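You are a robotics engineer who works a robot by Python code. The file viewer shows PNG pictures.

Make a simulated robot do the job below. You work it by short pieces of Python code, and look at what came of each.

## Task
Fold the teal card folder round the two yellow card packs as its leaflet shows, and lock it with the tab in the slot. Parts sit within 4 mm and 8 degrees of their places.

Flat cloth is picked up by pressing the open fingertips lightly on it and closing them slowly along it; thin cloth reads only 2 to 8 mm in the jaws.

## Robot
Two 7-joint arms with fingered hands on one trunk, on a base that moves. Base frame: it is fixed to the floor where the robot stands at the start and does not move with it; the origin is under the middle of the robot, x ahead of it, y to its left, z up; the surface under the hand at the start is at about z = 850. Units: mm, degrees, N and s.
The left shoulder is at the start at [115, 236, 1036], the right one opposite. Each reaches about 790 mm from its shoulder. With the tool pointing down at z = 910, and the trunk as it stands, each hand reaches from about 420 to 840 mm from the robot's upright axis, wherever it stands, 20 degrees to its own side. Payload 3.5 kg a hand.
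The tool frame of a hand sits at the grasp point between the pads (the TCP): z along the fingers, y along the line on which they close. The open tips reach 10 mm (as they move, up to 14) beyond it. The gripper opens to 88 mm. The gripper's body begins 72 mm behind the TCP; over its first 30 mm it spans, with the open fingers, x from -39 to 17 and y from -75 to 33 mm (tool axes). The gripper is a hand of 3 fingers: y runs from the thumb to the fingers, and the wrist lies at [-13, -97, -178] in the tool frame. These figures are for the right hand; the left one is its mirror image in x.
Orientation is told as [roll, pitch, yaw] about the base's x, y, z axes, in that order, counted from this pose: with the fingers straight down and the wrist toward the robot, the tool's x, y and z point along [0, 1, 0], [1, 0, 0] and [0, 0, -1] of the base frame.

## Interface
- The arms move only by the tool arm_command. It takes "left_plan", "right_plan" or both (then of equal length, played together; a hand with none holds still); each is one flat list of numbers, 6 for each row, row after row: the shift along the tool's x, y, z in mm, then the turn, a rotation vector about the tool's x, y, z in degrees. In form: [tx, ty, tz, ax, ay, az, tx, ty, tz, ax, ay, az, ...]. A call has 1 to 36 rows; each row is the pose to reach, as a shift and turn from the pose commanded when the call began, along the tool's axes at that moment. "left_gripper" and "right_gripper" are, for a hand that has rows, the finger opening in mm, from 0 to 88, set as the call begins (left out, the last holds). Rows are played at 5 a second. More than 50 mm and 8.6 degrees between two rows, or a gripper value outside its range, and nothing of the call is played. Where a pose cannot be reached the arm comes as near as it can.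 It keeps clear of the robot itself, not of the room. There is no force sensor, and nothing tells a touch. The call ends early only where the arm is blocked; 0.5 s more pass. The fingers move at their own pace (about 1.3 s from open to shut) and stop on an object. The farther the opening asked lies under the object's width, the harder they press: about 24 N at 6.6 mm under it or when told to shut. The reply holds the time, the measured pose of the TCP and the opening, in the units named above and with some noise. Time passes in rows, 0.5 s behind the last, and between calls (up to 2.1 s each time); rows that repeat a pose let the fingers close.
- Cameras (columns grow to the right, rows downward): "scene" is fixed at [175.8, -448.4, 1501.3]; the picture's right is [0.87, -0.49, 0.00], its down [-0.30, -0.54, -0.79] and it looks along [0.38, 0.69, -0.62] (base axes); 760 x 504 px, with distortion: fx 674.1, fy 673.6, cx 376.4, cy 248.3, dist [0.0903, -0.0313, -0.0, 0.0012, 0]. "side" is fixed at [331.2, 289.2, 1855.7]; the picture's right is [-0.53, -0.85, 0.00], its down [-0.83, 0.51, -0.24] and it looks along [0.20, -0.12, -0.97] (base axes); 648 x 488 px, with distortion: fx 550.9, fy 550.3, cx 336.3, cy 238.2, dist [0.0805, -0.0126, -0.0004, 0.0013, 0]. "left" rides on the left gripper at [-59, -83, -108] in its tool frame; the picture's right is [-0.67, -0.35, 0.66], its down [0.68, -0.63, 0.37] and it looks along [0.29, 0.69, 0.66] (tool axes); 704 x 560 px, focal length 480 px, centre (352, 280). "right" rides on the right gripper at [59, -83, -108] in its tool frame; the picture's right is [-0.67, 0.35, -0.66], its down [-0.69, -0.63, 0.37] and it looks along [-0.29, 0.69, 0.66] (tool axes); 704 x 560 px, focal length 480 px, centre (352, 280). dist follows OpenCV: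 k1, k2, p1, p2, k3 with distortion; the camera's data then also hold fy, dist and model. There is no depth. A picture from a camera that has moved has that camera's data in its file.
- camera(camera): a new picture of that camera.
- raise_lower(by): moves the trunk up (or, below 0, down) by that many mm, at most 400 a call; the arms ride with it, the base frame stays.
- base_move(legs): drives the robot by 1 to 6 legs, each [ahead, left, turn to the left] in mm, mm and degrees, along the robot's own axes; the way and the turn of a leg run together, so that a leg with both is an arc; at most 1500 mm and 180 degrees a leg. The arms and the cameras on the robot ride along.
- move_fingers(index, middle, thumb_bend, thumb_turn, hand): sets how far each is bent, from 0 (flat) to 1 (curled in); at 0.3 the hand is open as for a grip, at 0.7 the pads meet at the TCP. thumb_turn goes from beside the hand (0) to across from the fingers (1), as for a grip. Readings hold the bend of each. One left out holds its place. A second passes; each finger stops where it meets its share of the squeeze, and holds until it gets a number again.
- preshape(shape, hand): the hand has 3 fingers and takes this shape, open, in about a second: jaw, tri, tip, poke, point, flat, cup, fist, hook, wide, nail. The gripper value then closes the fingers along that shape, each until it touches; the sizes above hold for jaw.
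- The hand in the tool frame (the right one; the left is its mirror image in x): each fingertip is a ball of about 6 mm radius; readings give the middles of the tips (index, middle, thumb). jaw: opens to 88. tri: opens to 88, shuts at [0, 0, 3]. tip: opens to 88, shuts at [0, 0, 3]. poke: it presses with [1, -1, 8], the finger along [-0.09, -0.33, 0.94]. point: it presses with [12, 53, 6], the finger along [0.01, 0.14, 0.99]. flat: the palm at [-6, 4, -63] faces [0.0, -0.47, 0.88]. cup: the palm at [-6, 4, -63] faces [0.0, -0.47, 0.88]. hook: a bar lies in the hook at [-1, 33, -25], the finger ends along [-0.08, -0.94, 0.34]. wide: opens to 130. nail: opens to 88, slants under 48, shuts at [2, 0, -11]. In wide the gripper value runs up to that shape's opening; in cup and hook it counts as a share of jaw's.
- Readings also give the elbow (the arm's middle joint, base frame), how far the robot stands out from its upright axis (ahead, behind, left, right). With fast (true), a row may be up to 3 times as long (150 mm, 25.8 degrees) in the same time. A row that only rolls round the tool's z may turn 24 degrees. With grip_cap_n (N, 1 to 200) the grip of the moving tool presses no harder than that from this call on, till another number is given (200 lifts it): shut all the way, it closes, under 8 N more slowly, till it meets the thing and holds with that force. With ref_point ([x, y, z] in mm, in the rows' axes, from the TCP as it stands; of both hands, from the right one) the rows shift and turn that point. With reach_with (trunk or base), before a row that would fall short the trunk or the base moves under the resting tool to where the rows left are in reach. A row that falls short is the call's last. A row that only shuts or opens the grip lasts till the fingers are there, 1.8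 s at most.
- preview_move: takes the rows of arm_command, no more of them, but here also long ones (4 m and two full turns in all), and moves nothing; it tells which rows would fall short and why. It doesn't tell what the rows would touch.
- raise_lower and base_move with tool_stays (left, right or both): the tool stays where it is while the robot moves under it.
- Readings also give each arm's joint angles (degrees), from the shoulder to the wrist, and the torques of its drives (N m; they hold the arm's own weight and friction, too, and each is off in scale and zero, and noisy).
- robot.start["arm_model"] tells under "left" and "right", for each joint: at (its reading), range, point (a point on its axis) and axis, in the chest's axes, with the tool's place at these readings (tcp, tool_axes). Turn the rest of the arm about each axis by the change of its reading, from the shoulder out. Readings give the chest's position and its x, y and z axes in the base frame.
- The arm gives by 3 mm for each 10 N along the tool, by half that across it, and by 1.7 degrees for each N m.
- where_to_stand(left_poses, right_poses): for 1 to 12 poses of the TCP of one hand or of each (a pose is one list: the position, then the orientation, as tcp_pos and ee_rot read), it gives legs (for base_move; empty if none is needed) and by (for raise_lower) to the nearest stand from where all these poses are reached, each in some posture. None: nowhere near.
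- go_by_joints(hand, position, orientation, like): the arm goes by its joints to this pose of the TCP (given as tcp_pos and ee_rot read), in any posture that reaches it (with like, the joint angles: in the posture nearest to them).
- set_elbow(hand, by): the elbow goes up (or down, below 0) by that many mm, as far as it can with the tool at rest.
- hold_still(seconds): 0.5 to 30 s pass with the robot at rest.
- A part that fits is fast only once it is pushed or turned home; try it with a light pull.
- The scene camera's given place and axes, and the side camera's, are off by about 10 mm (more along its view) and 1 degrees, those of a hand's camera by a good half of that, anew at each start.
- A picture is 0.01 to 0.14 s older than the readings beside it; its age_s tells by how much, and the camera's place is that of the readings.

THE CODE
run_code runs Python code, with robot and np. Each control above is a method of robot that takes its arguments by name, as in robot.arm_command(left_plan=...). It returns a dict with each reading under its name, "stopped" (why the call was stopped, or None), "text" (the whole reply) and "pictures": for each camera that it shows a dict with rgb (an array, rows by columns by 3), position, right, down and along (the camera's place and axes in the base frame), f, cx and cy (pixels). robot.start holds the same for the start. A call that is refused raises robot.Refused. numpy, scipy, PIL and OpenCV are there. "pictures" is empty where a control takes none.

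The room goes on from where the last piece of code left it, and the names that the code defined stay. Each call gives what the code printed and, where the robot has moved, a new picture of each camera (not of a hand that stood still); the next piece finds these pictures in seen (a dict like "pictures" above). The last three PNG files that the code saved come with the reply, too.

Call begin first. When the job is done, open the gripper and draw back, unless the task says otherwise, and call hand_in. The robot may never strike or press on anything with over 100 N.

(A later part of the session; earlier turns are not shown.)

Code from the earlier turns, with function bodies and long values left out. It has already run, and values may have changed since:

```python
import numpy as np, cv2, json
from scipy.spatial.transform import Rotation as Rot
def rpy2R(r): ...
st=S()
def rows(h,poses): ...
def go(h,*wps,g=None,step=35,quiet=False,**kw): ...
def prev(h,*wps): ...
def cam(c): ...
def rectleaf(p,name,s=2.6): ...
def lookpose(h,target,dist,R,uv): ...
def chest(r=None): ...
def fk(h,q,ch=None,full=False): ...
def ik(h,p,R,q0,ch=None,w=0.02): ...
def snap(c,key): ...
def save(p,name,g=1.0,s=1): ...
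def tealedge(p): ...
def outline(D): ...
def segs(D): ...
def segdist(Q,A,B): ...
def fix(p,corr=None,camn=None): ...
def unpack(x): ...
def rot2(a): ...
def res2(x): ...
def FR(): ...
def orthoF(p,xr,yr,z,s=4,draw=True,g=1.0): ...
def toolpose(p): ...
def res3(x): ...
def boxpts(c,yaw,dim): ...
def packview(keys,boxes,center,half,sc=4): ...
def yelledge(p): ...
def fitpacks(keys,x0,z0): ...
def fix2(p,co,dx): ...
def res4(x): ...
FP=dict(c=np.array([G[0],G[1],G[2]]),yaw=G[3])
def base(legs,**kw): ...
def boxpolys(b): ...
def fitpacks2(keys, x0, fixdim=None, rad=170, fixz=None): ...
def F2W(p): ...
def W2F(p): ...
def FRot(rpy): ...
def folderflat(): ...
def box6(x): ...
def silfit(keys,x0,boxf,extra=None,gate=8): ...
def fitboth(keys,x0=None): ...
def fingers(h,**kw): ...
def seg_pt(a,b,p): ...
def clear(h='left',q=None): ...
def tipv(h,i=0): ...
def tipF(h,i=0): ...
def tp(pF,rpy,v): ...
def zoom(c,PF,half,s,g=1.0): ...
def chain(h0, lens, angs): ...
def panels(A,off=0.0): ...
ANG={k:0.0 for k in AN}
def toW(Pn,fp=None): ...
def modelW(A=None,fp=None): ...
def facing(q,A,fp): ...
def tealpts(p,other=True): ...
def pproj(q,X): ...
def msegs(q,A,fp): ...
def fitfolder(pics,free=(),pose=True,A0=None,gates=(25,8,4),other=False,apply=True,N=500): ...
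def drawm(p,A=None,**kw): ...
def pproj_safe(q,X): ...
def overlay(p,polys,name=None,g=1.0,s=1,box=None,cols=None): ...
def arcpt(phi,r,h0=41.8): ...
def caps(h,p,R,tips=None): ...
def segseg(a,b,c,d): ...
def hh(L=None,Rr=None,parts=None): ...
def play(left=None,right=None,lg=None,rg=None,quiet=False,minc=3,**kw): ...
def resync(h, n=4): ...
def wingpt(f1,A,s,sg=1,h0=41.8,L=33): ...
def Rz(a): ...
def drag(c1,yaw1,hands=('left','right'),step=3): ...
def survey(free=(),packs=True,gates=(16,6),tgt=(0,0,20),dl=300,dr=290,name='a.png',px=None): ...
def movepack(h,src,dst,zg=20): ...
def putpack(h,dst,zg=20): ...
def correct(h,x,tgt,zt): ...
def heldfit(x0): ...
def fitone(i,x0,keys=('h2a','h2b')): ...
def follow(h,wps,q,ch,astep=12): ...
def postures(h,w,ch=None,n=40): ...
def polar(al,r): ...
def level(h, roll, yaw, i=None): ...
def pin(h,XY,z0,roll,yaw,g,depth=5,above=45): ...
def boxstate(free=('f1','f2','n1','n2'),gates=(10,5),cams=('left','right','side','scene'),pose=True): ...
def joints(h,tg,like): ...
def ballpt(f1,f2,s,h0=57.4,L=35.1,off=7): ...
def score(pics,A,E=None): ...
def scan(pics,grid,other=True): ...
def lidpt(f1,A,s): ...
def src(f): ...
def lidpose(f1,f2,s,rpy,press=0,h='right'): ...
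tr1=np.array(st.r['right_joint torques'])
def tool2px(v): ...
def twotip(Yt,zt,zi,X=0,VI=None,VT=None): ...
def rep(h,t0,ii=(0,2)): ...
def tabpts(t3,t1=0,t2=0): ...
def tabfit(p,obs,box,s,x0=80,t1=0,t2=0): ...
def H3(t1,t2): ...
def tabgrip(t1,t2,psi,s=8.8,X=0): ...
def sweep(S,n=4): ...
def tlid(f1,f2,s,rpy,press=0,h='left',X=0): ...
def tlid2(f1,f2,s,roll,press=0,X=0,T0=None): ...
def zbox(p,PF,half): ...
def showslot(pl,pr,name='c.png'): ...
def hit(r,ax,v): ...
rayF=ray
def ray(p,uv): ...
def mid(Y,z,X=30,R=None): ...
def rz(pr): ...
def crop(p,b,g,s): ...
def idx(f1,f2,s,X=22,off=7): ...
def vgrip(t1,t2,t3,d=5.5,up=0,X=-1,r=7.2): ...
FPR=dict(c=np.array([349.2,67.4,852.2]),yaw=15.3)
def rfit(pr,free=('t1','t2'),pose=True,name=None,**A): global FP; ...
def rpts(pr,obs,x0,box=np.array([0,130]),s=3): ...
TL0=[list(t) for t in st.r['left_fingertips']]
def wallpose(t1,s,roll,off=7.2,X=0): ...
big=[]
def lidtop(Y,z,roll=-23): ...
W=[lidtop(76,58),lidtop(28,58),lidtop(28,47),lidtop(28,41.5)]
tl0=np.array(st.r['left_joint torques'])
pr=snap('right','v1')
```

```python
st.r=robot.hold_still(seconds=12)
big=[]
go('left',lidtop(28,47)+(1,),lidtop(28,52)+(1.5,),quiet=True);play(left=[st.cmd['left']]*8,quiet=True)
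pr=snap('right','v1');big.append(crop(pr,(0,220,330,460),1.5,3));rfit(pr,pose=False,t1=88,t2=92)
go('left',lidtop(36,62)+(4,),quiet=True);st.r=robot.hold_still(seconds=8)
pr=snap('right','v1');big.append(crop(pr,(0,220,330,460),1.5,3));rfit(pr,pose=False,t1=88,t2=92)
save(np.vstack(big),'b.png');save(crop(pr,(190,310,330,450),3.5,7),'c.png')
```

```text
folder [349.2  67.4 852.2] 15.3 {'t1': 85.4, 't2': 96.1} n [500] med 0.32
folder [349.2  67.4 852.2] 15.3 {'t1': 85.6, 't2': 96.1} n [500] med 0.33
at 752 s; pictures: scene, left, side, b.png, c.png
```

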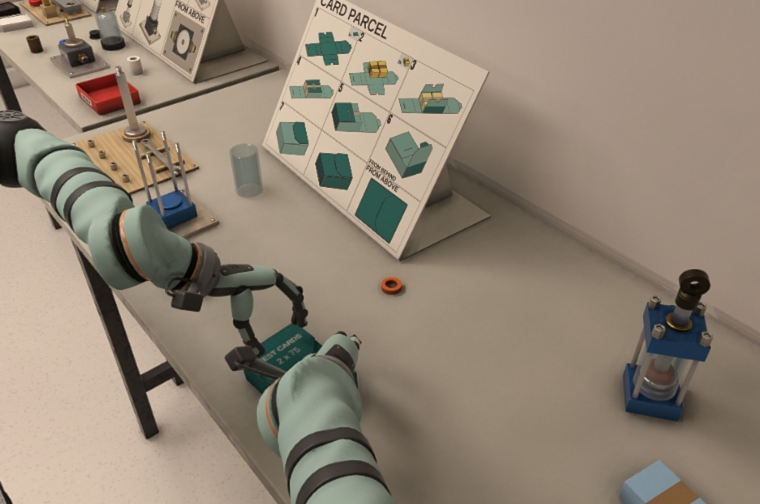

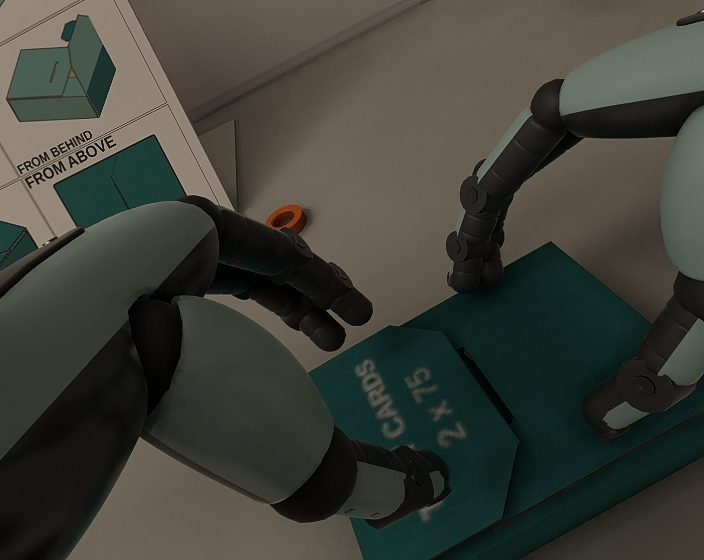

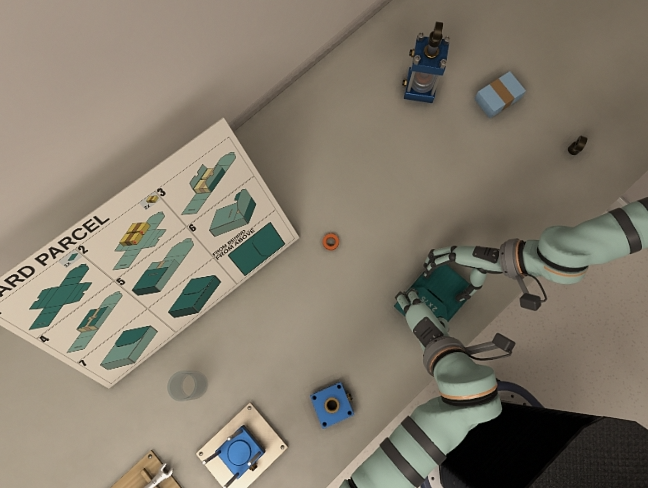

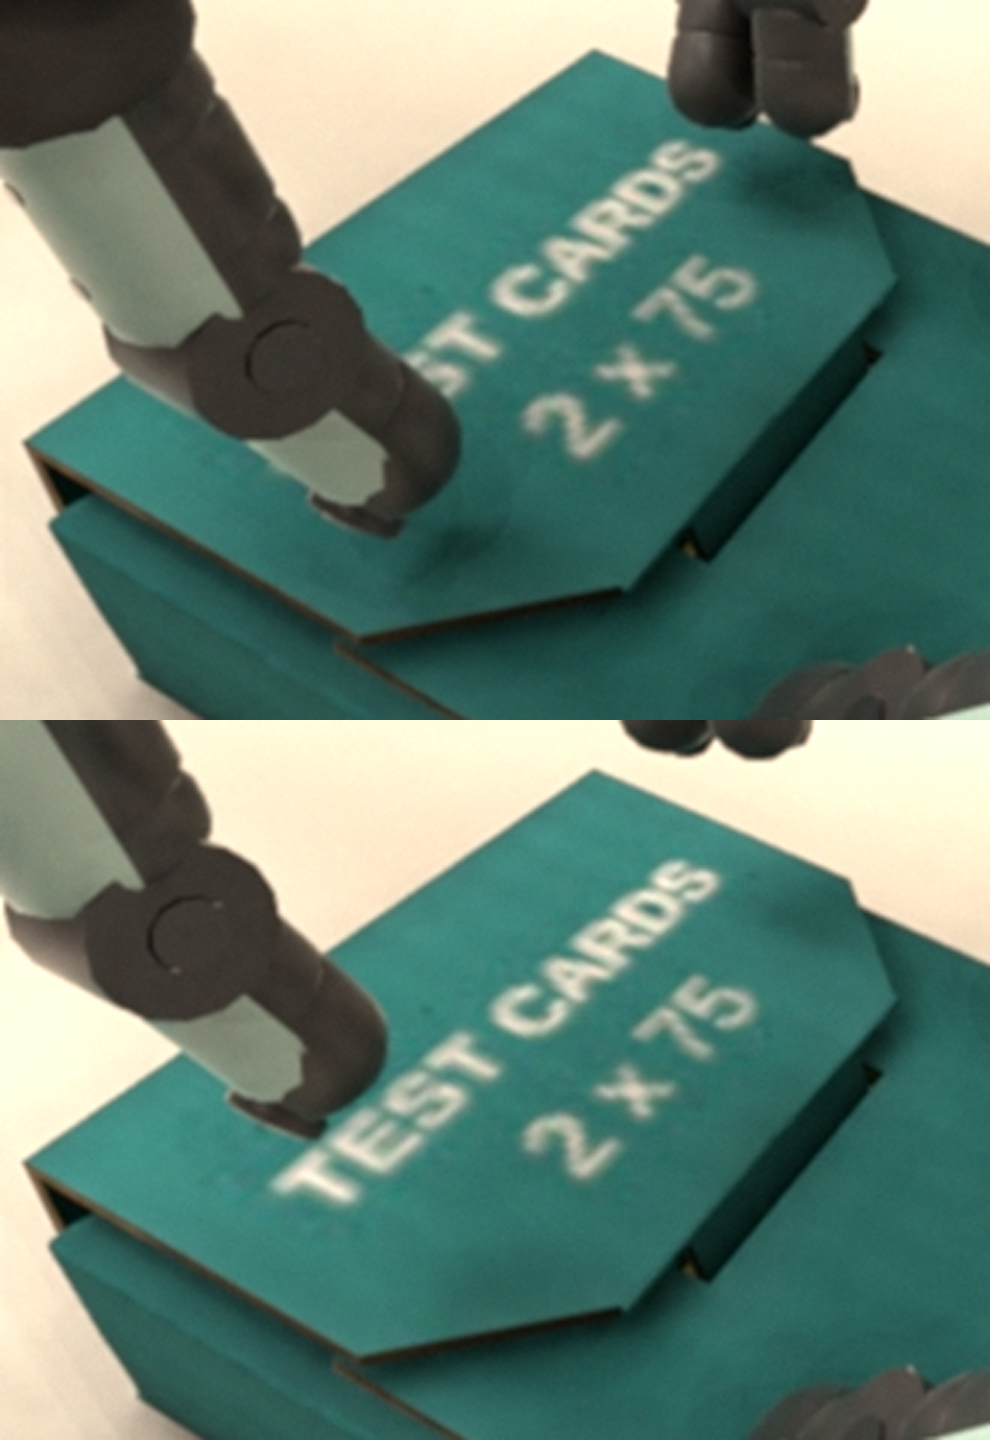

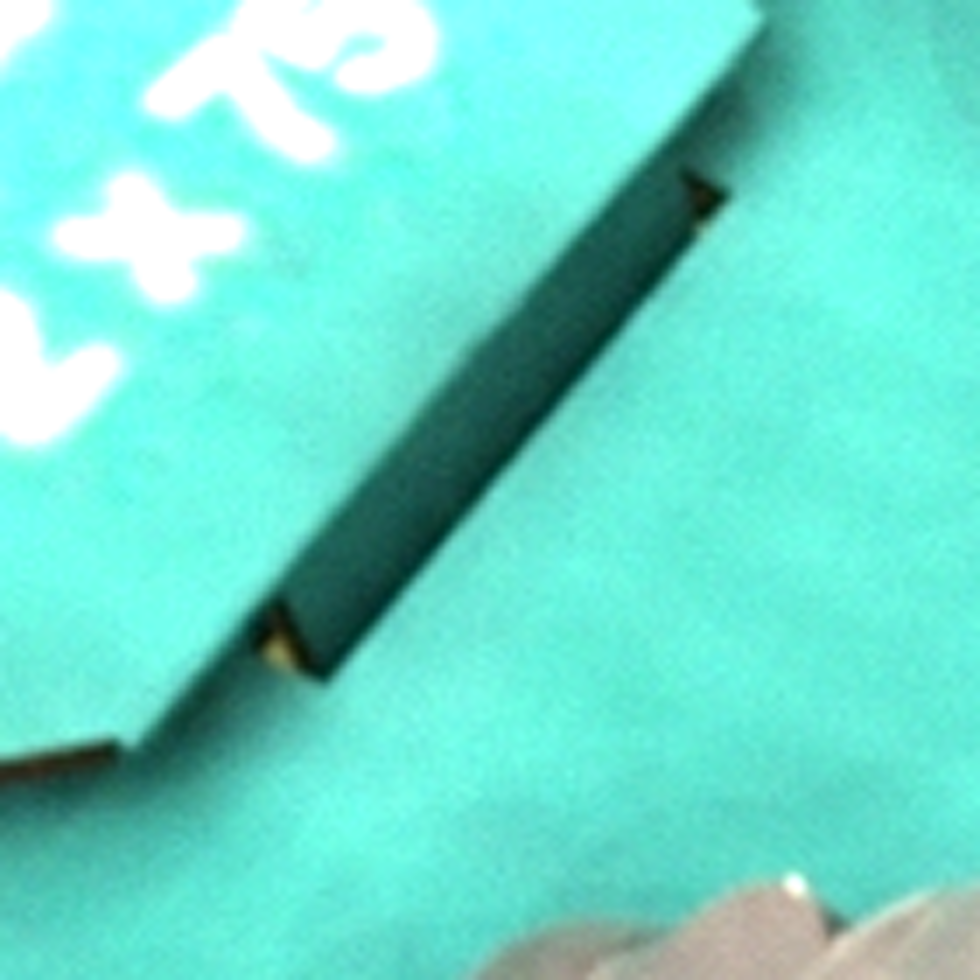

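```python
keep=dict(FP);FP.update(FPR);b=np.array([190,310])
a1=hit(rayF(pr,b,7,(285,603)),0,-15.8);a2=hit(rayF(pr,b,7,(322,672)),0,-15.8)
print(a1.round(1),a2.round(1),np.degrees(np.arctan2(a1[2]-a2[2],a1[1]-a2[1])))
print('slot',hit(rayF(pr,b,7,(325,685)),2,35.1).round(1),hit(rayF(pr,b,7,(732,193)),2,35.1).round(1),hit(rayF(pr,b,7,(255,645)),2,35.1).round(1),'shoulder',hit(rayF(pr,b,7,(118,742)),0,-25.5).round(1))
FP.update(keep)
pl=snap('left','v3');save(zoom(pl,[0,0,36],70,7,4),'a.png')
```

```text
[-15.8   2.8  36.1] [-15.8   0.7  32.6] 60.09592298007572
slot [-17.7  -0.7  35.1] [17.1 -0.5 35.1] [-17.7   3.   35.1] shoulder [-25.5   4.1  36.8]
at 752 s; pictures: a.png
```

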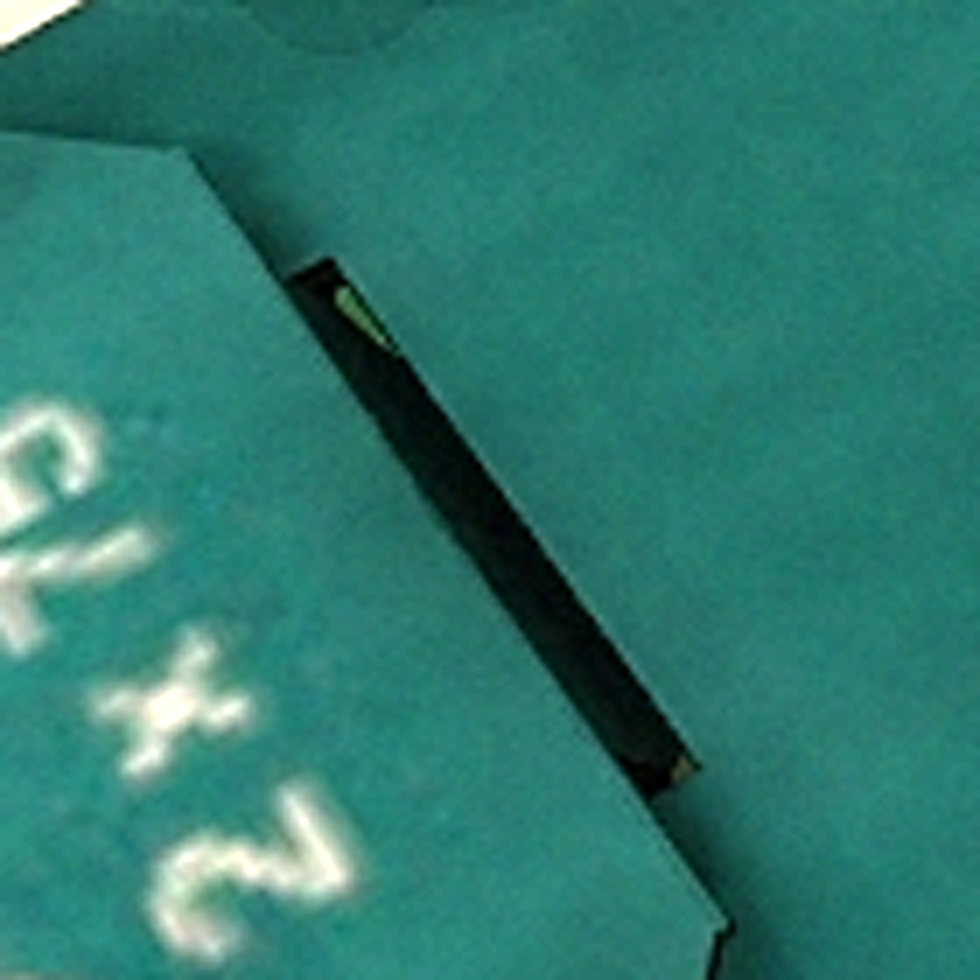

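```python
go('left',lidtop(30,52)+(4,),quiet=True)
RP=st.cmd['right'];big=[]
for dz in (4,6.5,9):
    go('right',(RP[0]+[0,0,dz],RP[1],1),quiet=True);play(right=[st.cmd['right']]*4,quiet=True);rep('right',tr1,(0,1,2))
    pr=snap('right','v1');big.append(crop(pr,(0,220,420,520),1.5,2.2));rfit(pr,('t1','t2','s1','s2'),pose=True)
pl=snap('left','v3');big.append(cv2.resize(crop(pl,(284,220,704,520),2.3,1),None,fx=2.2,fy=2.2))
save(np.vstack([np.hstack(big[:2]),np.hstack(big[2:])]),'b.png')
```

```text
[[35.5, -14.8, 48.7], [37.4, -26.8, 42.2], [-31.7, -25.2, 43.0]] [ 1.6  2.2  1.1 -0.5 -0.1 -0.   0. ]
folder [349.1  68.2 852.2] 15.2 {'t1': 85.8, 't2': 94.4, 's1': 88.0, 's2': 92.2} n [500] med 0.14
[[36.1, -14.9, 50.1], [37.2, -26.3, 42.6], [-34.6, -27.0, 43.9]] [ 3.6  2.3  3.5  0.  -0.2 -0.5  0.2]
folder [349.2  67.5 852.2] 15.4 {'t1': 85.5, 't2': 94.9, 's1': 87.7, 's2': 92.4} n [500] med 0.12
[[35.3, -14.3, 53.3], [36.4, -25.7, 45.8], [-35.3, -26.3, 47.1]] [ 3.3  2.5  3.8 -0.1 -0.3 -0.5  0.2]
folder [347.8  70.8 852.2] 14.9 {'t1': 92.2, 't2': 90.5, 's1': 82.8, 's2': 98.0} n [500] med 0.18
at 759 s; pictures: scene, right, left, side, b.png
```

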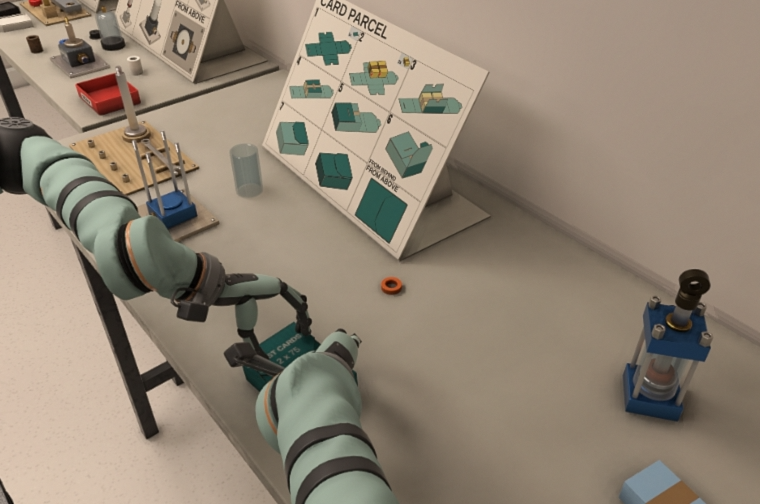

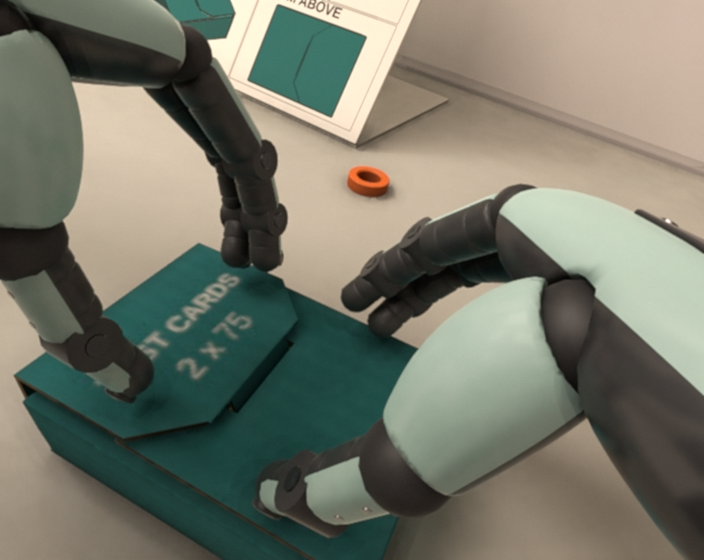

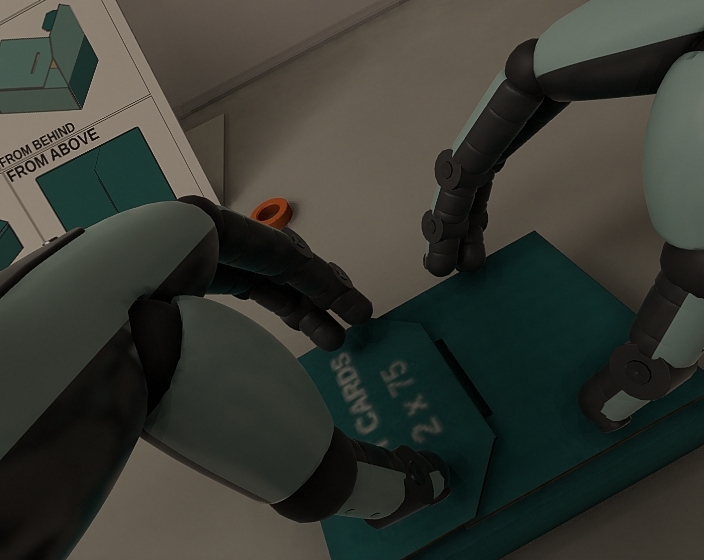

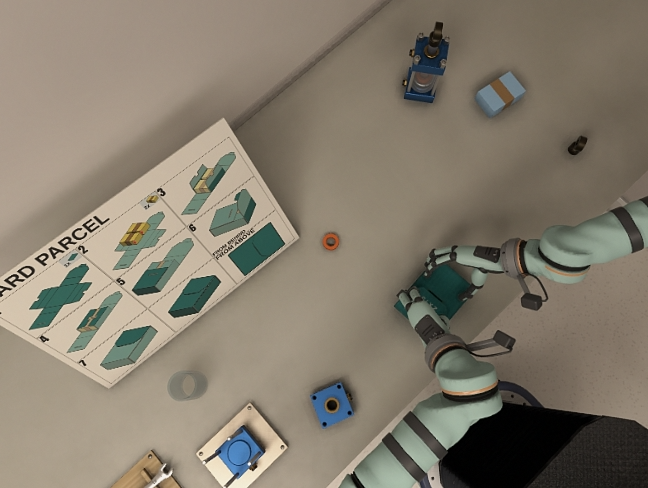

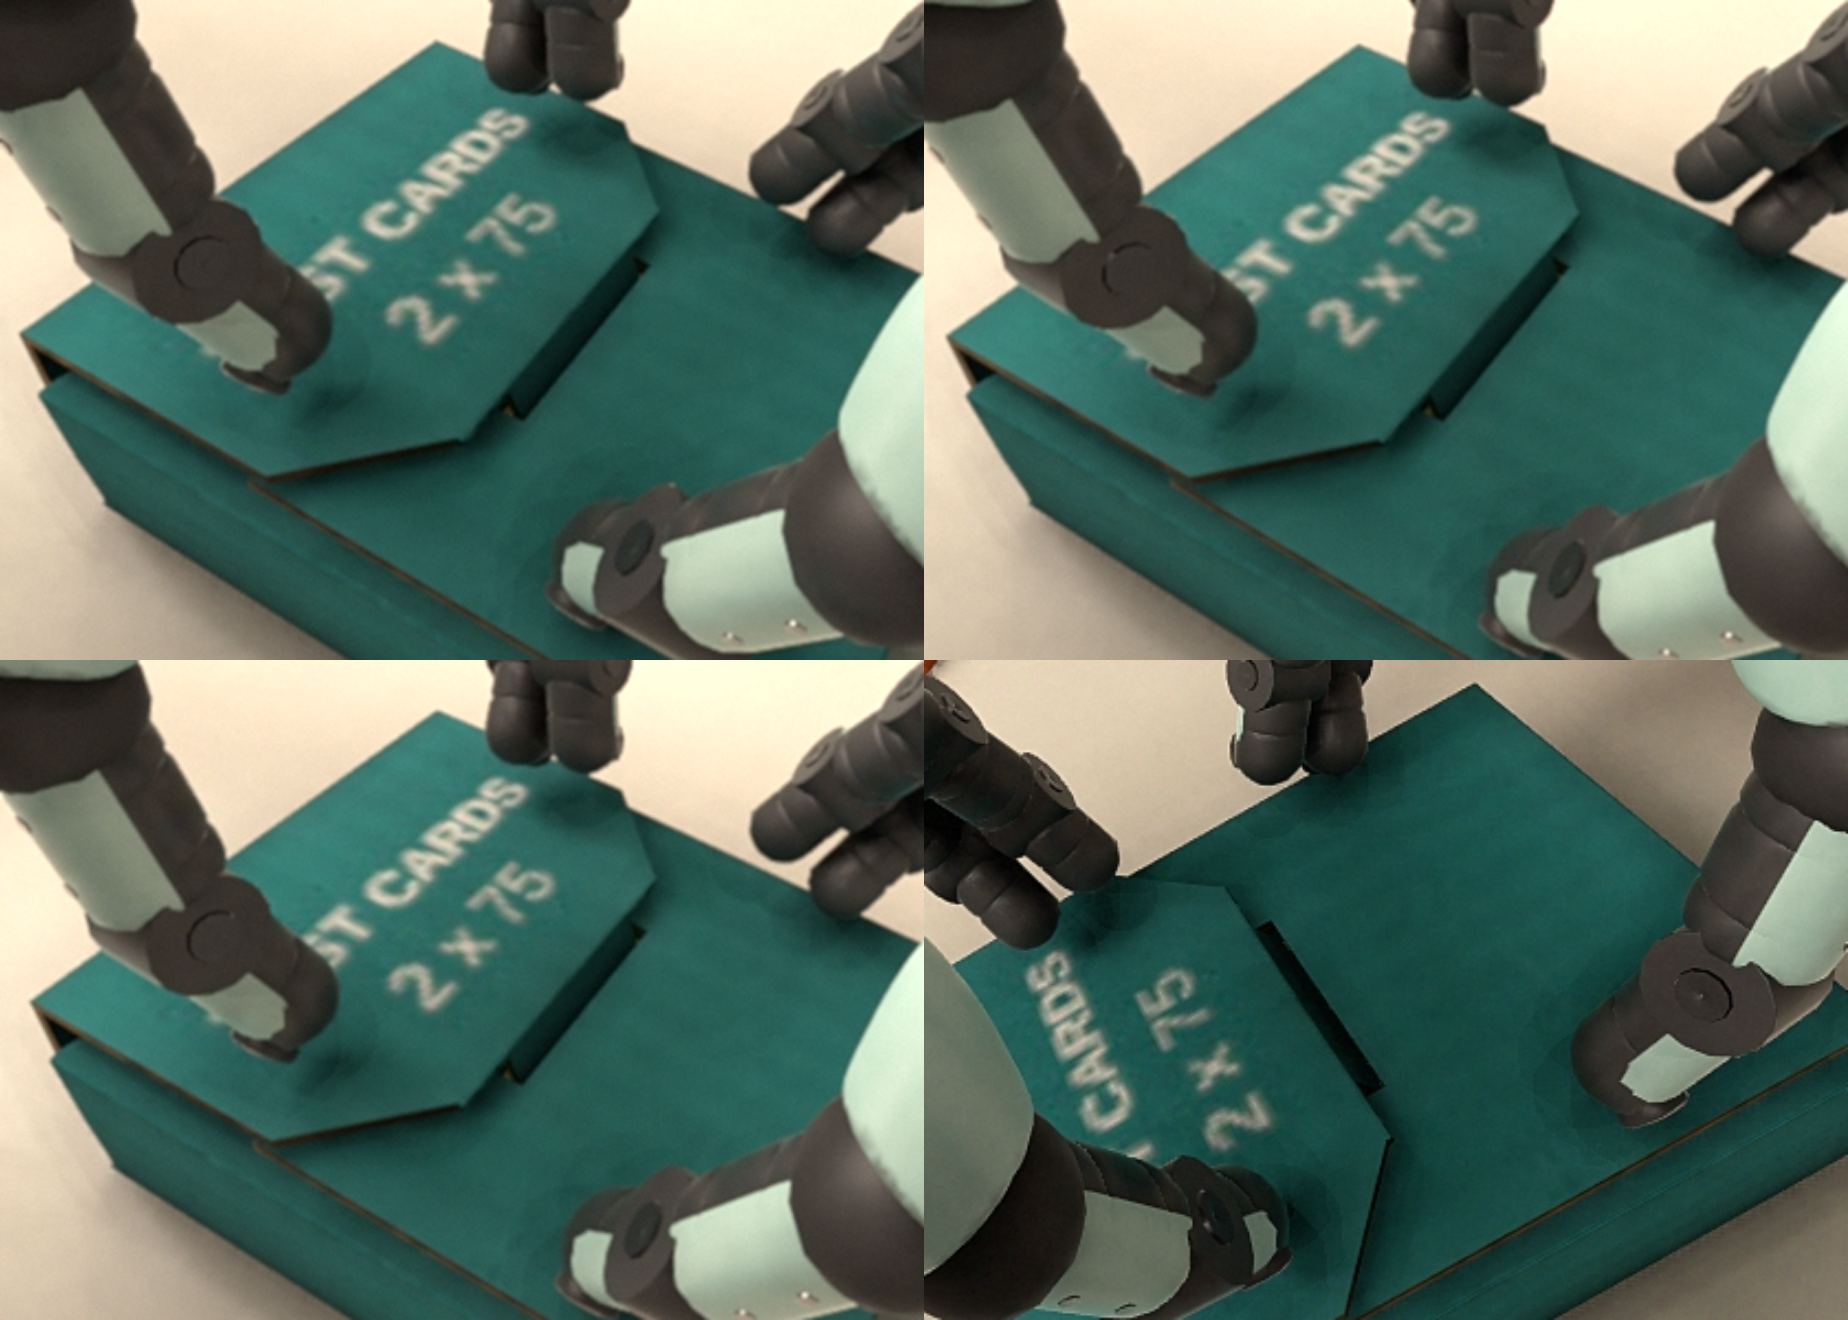

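```python
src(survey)
go('right',(RP[0]+FR()@np.array([0,-25,45]),RP[1],10),quiet=True)
go('left',lidtop(55,90)+(10,),quiet=True)
st.r=robot.hold_still(seconds=15)
ANG.update(t1=87,t2=92,s1=90,s2=89,t3=65,n1=84,n2=95,f1=93,f2=87)
ps=boxstate(('t1','t2','s1','s2','n1','f1'),pose=True,gates=(8,4))
drawm(ps[0],name='a.png',s=2,g=2);drawm(ps[1],name='b.png',s=2,g=1.3)
```

```text
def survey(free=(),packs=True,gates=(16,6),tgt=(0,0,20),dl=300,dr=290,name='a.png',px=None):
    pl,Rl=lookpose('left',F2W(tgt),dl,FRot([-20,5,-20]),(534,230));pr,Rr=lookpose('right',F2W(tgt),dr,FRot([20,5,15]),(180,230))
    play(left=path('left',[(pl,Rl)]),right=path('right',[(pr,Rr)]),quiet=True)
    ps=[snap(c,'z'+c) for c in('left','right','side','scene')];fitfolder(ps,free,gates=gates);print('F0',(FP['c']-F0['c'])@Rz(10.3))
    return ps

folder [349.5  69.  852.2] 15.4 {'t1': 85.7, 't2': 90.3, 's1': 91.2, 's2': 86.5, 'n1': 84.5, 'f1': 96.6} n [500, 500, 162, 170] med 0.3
at 777 s; pictures: scene, right, left, side, a.png, b.png
```

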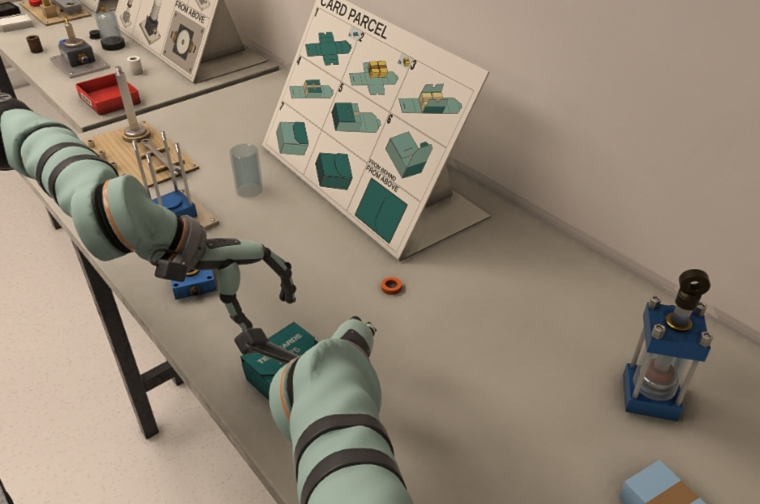

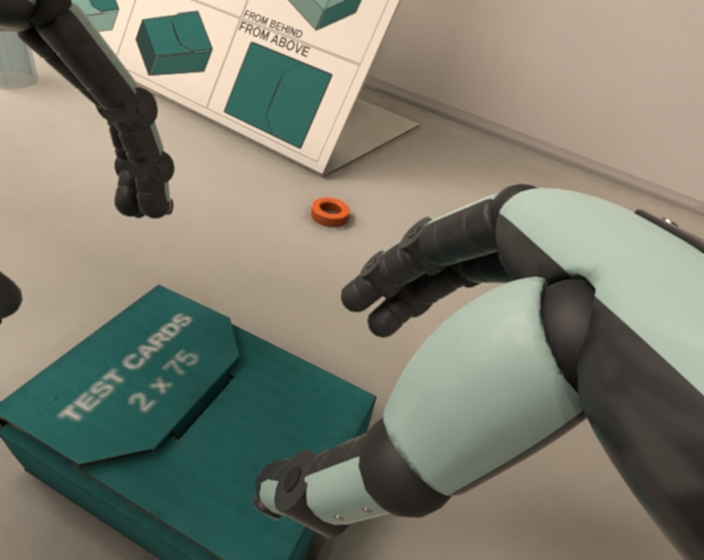

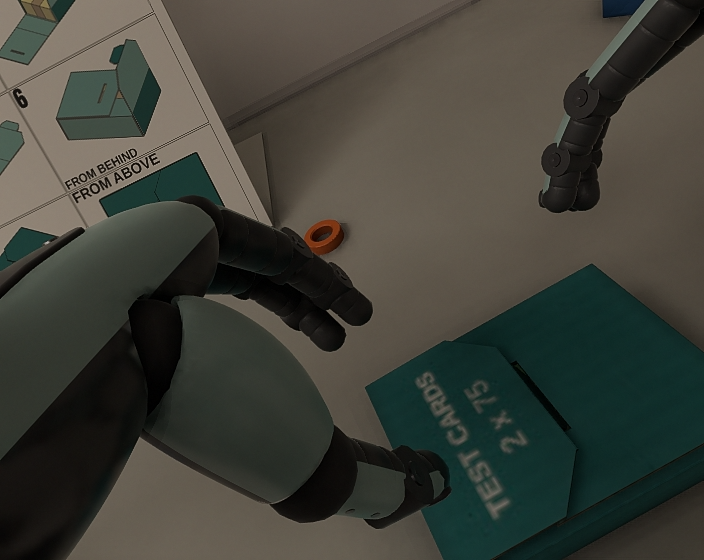

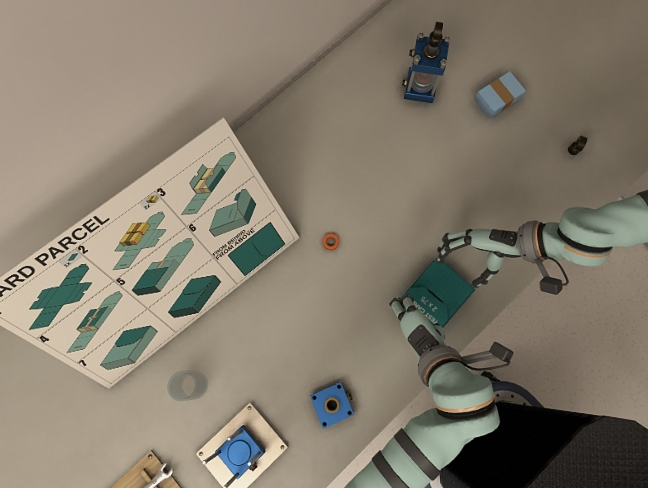

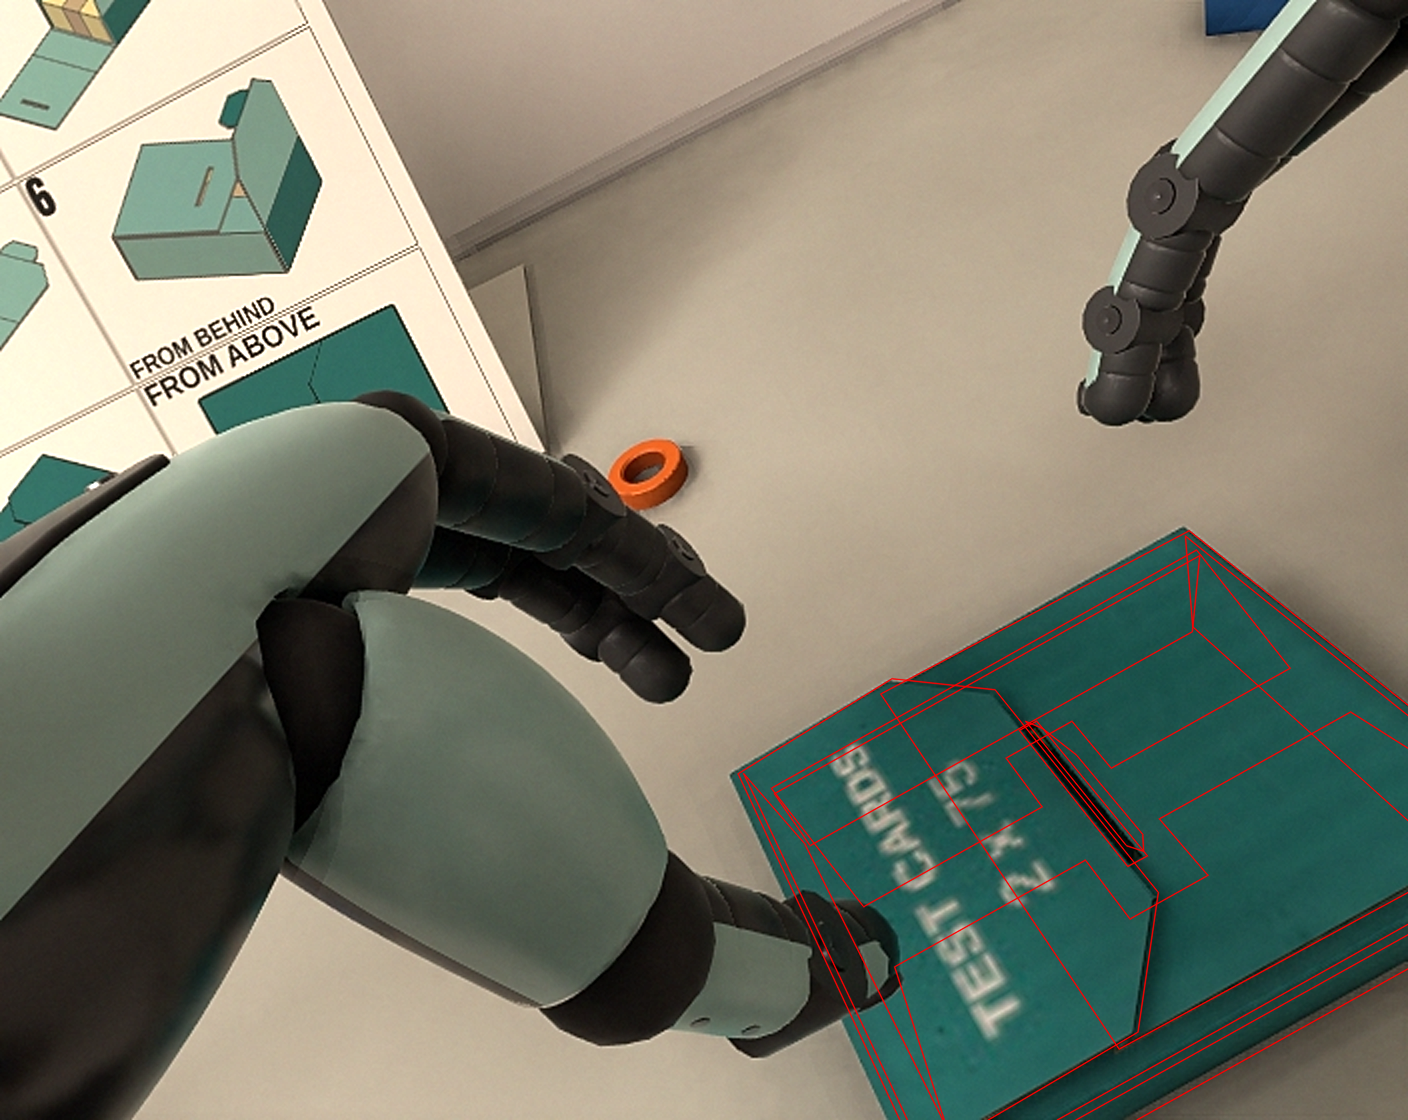

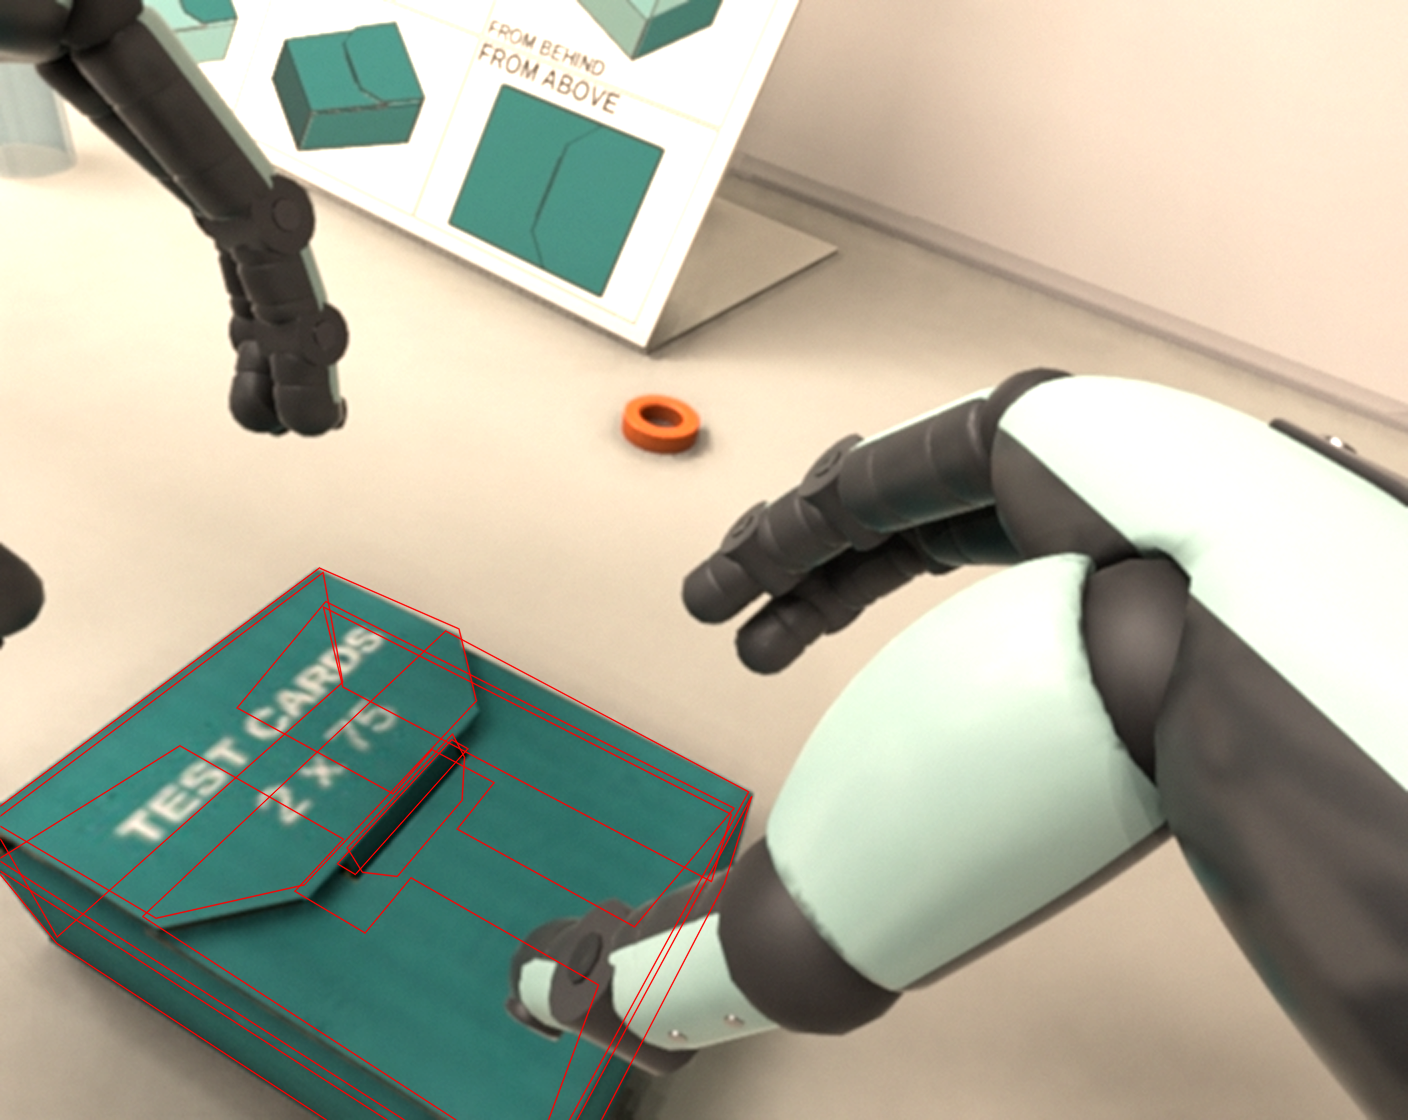

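```python
pr_,Rr_=lookpose('right',F2W([-30,0,20]),230,FRot([25,0,5]),(170,330));print(W2F(pr_).round())
go('right',(pr_,Rr_,20),quiet=True);print(st.r['right_joint angles'])
st.r=robot.preshape(shape='wide',hand='left')
w=(F2W([-1.5,0,85]),FRot([-6,0,0]));print(hh(w,None))
go('left',w+(15,),g=108,quiet=True);play(left=[w]*5,quiet=True);print(st.r['left_fingertips'],st.r['left_joint angles'])
ps=boxstate(('t1','t2','s1','s2','n1'),pose=True,gates=(8,4));drawm(ps[1],name='b.png',s=2,g=1.3)
```

```text
[-47. -75.  90.]
[95.4, 79.1, -94.6, 128.6, -136.6, 40.5, -99.8]
(11, 'cam', 'cam')
[[-5.4, 60.7, -3.6], [9.6, 59.8, -2.2], [0.0, -59.2, -3.8]] [91.9, 27.9, -72.9, 100.9, 82.7, -108.4, 133.9]
folder [349.9  68.3 852.2] 15.8 {'t1': 83.4, 't2': 95.4, 's1': 92.6, 's2': 86.7, 'n1': 83.3} n [484, 500, 205, 148] med 0.26
at 782 s; pictures: scene, right, left, side, b.png
```

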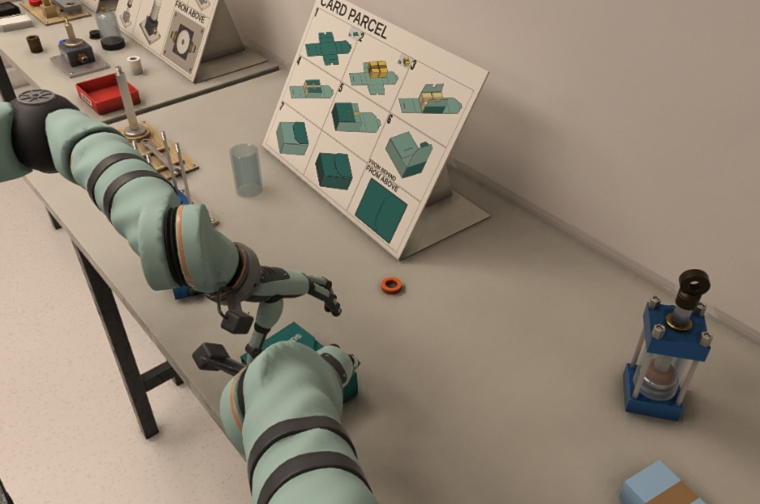

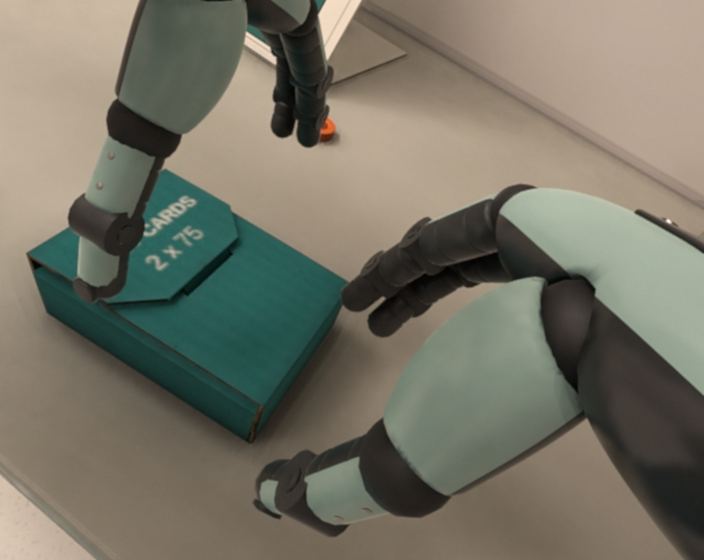

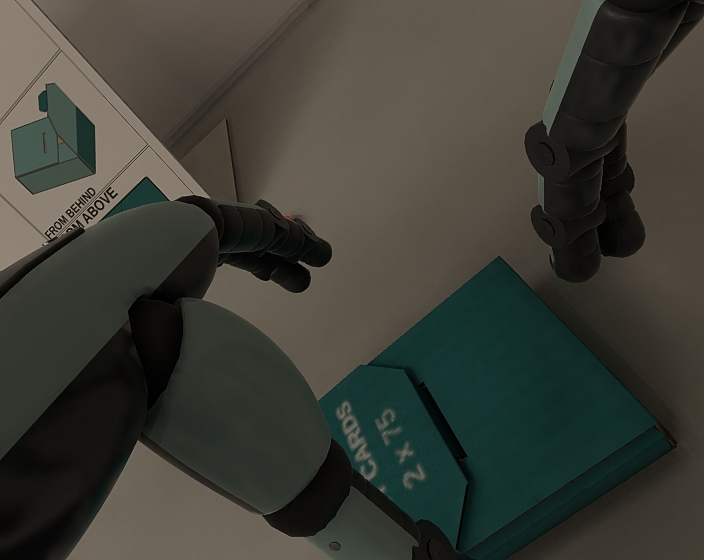

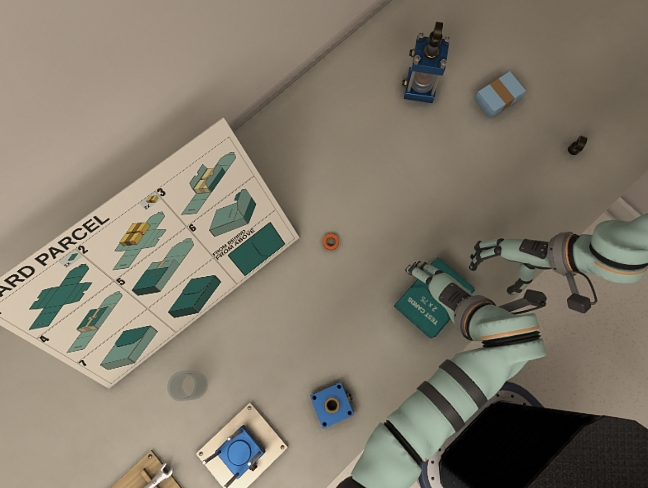

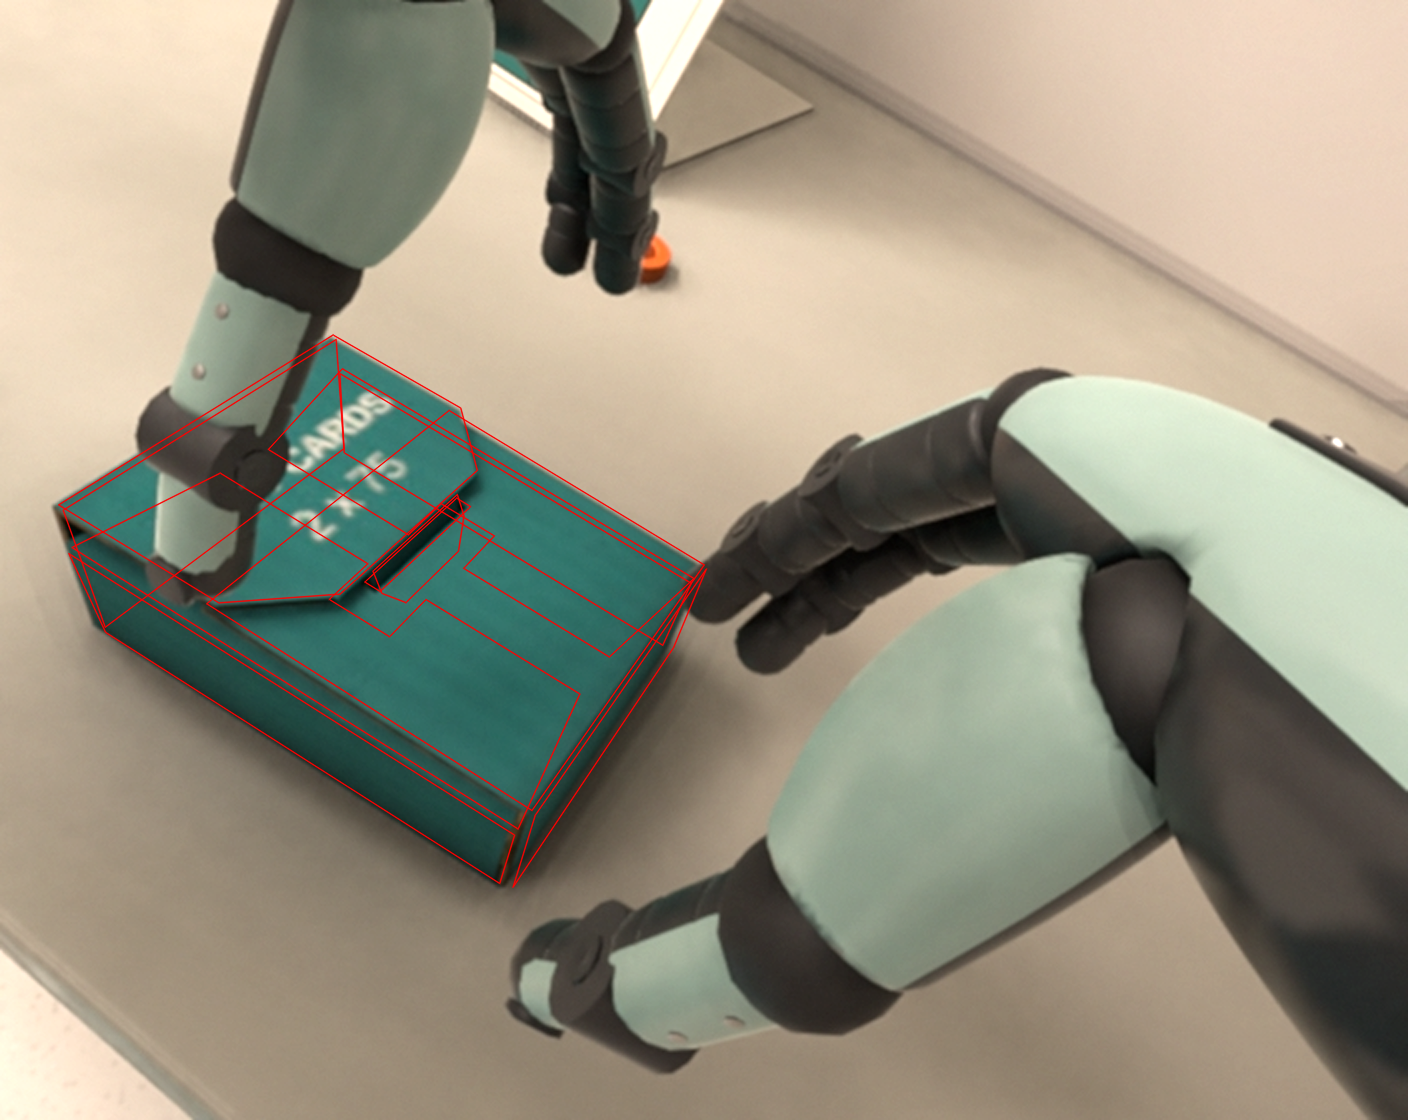

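```python
w=(F2W([-1.8,0,28]),FRot([-6,0,0]))
go('left',w+(7,),quiet=True);tl0=np.array(st.r['left_joint torques']);rep('left',tl0,(0,1,2))
play(left=[w]*10,lg=70,grip_cap_n=12,quiet=True);rep('left',tl0,(0,1,2));print(st.r['left_finger_gap'],st.r['left_fingertips'])
ANG.update(n1=90,n2=90)
ps=boxstate(('t1','t2','s1','s2','n1'),pose=True,gates=(8,4));save(crop(ps[1],(0,130,400,480),1.7,3),'b.png')
```

```text
[[58.9, -5.3, 31.5], [58.0, 9.5, 28.6], [-61.0, -0.2, 31.2]] [0. 0. 0. 0. 0. 0. 0.]
[[39.6, -6.0, 25.6], [39.7, 7.8, 24.9], [-52.8, -0.7, 28.8]] [-1.1 -0.7 -1.  -0.3  0.2  0.1 -0.1]
77.2 [[-5.0, 42.3, 3.6], [8.8, 42.4, 2.9], [0.5, -50.1, 0.1]]
folder [347.2  69.  852.2] 15.3 {'t1': 83.2, 't2': 94.3, 's1': 92.8, 's2': 86.1, 'n1': 91.3} n [500, 500, 175, 75] med 0.56
at 786 s; pictures: scene, left, side, b.png
```

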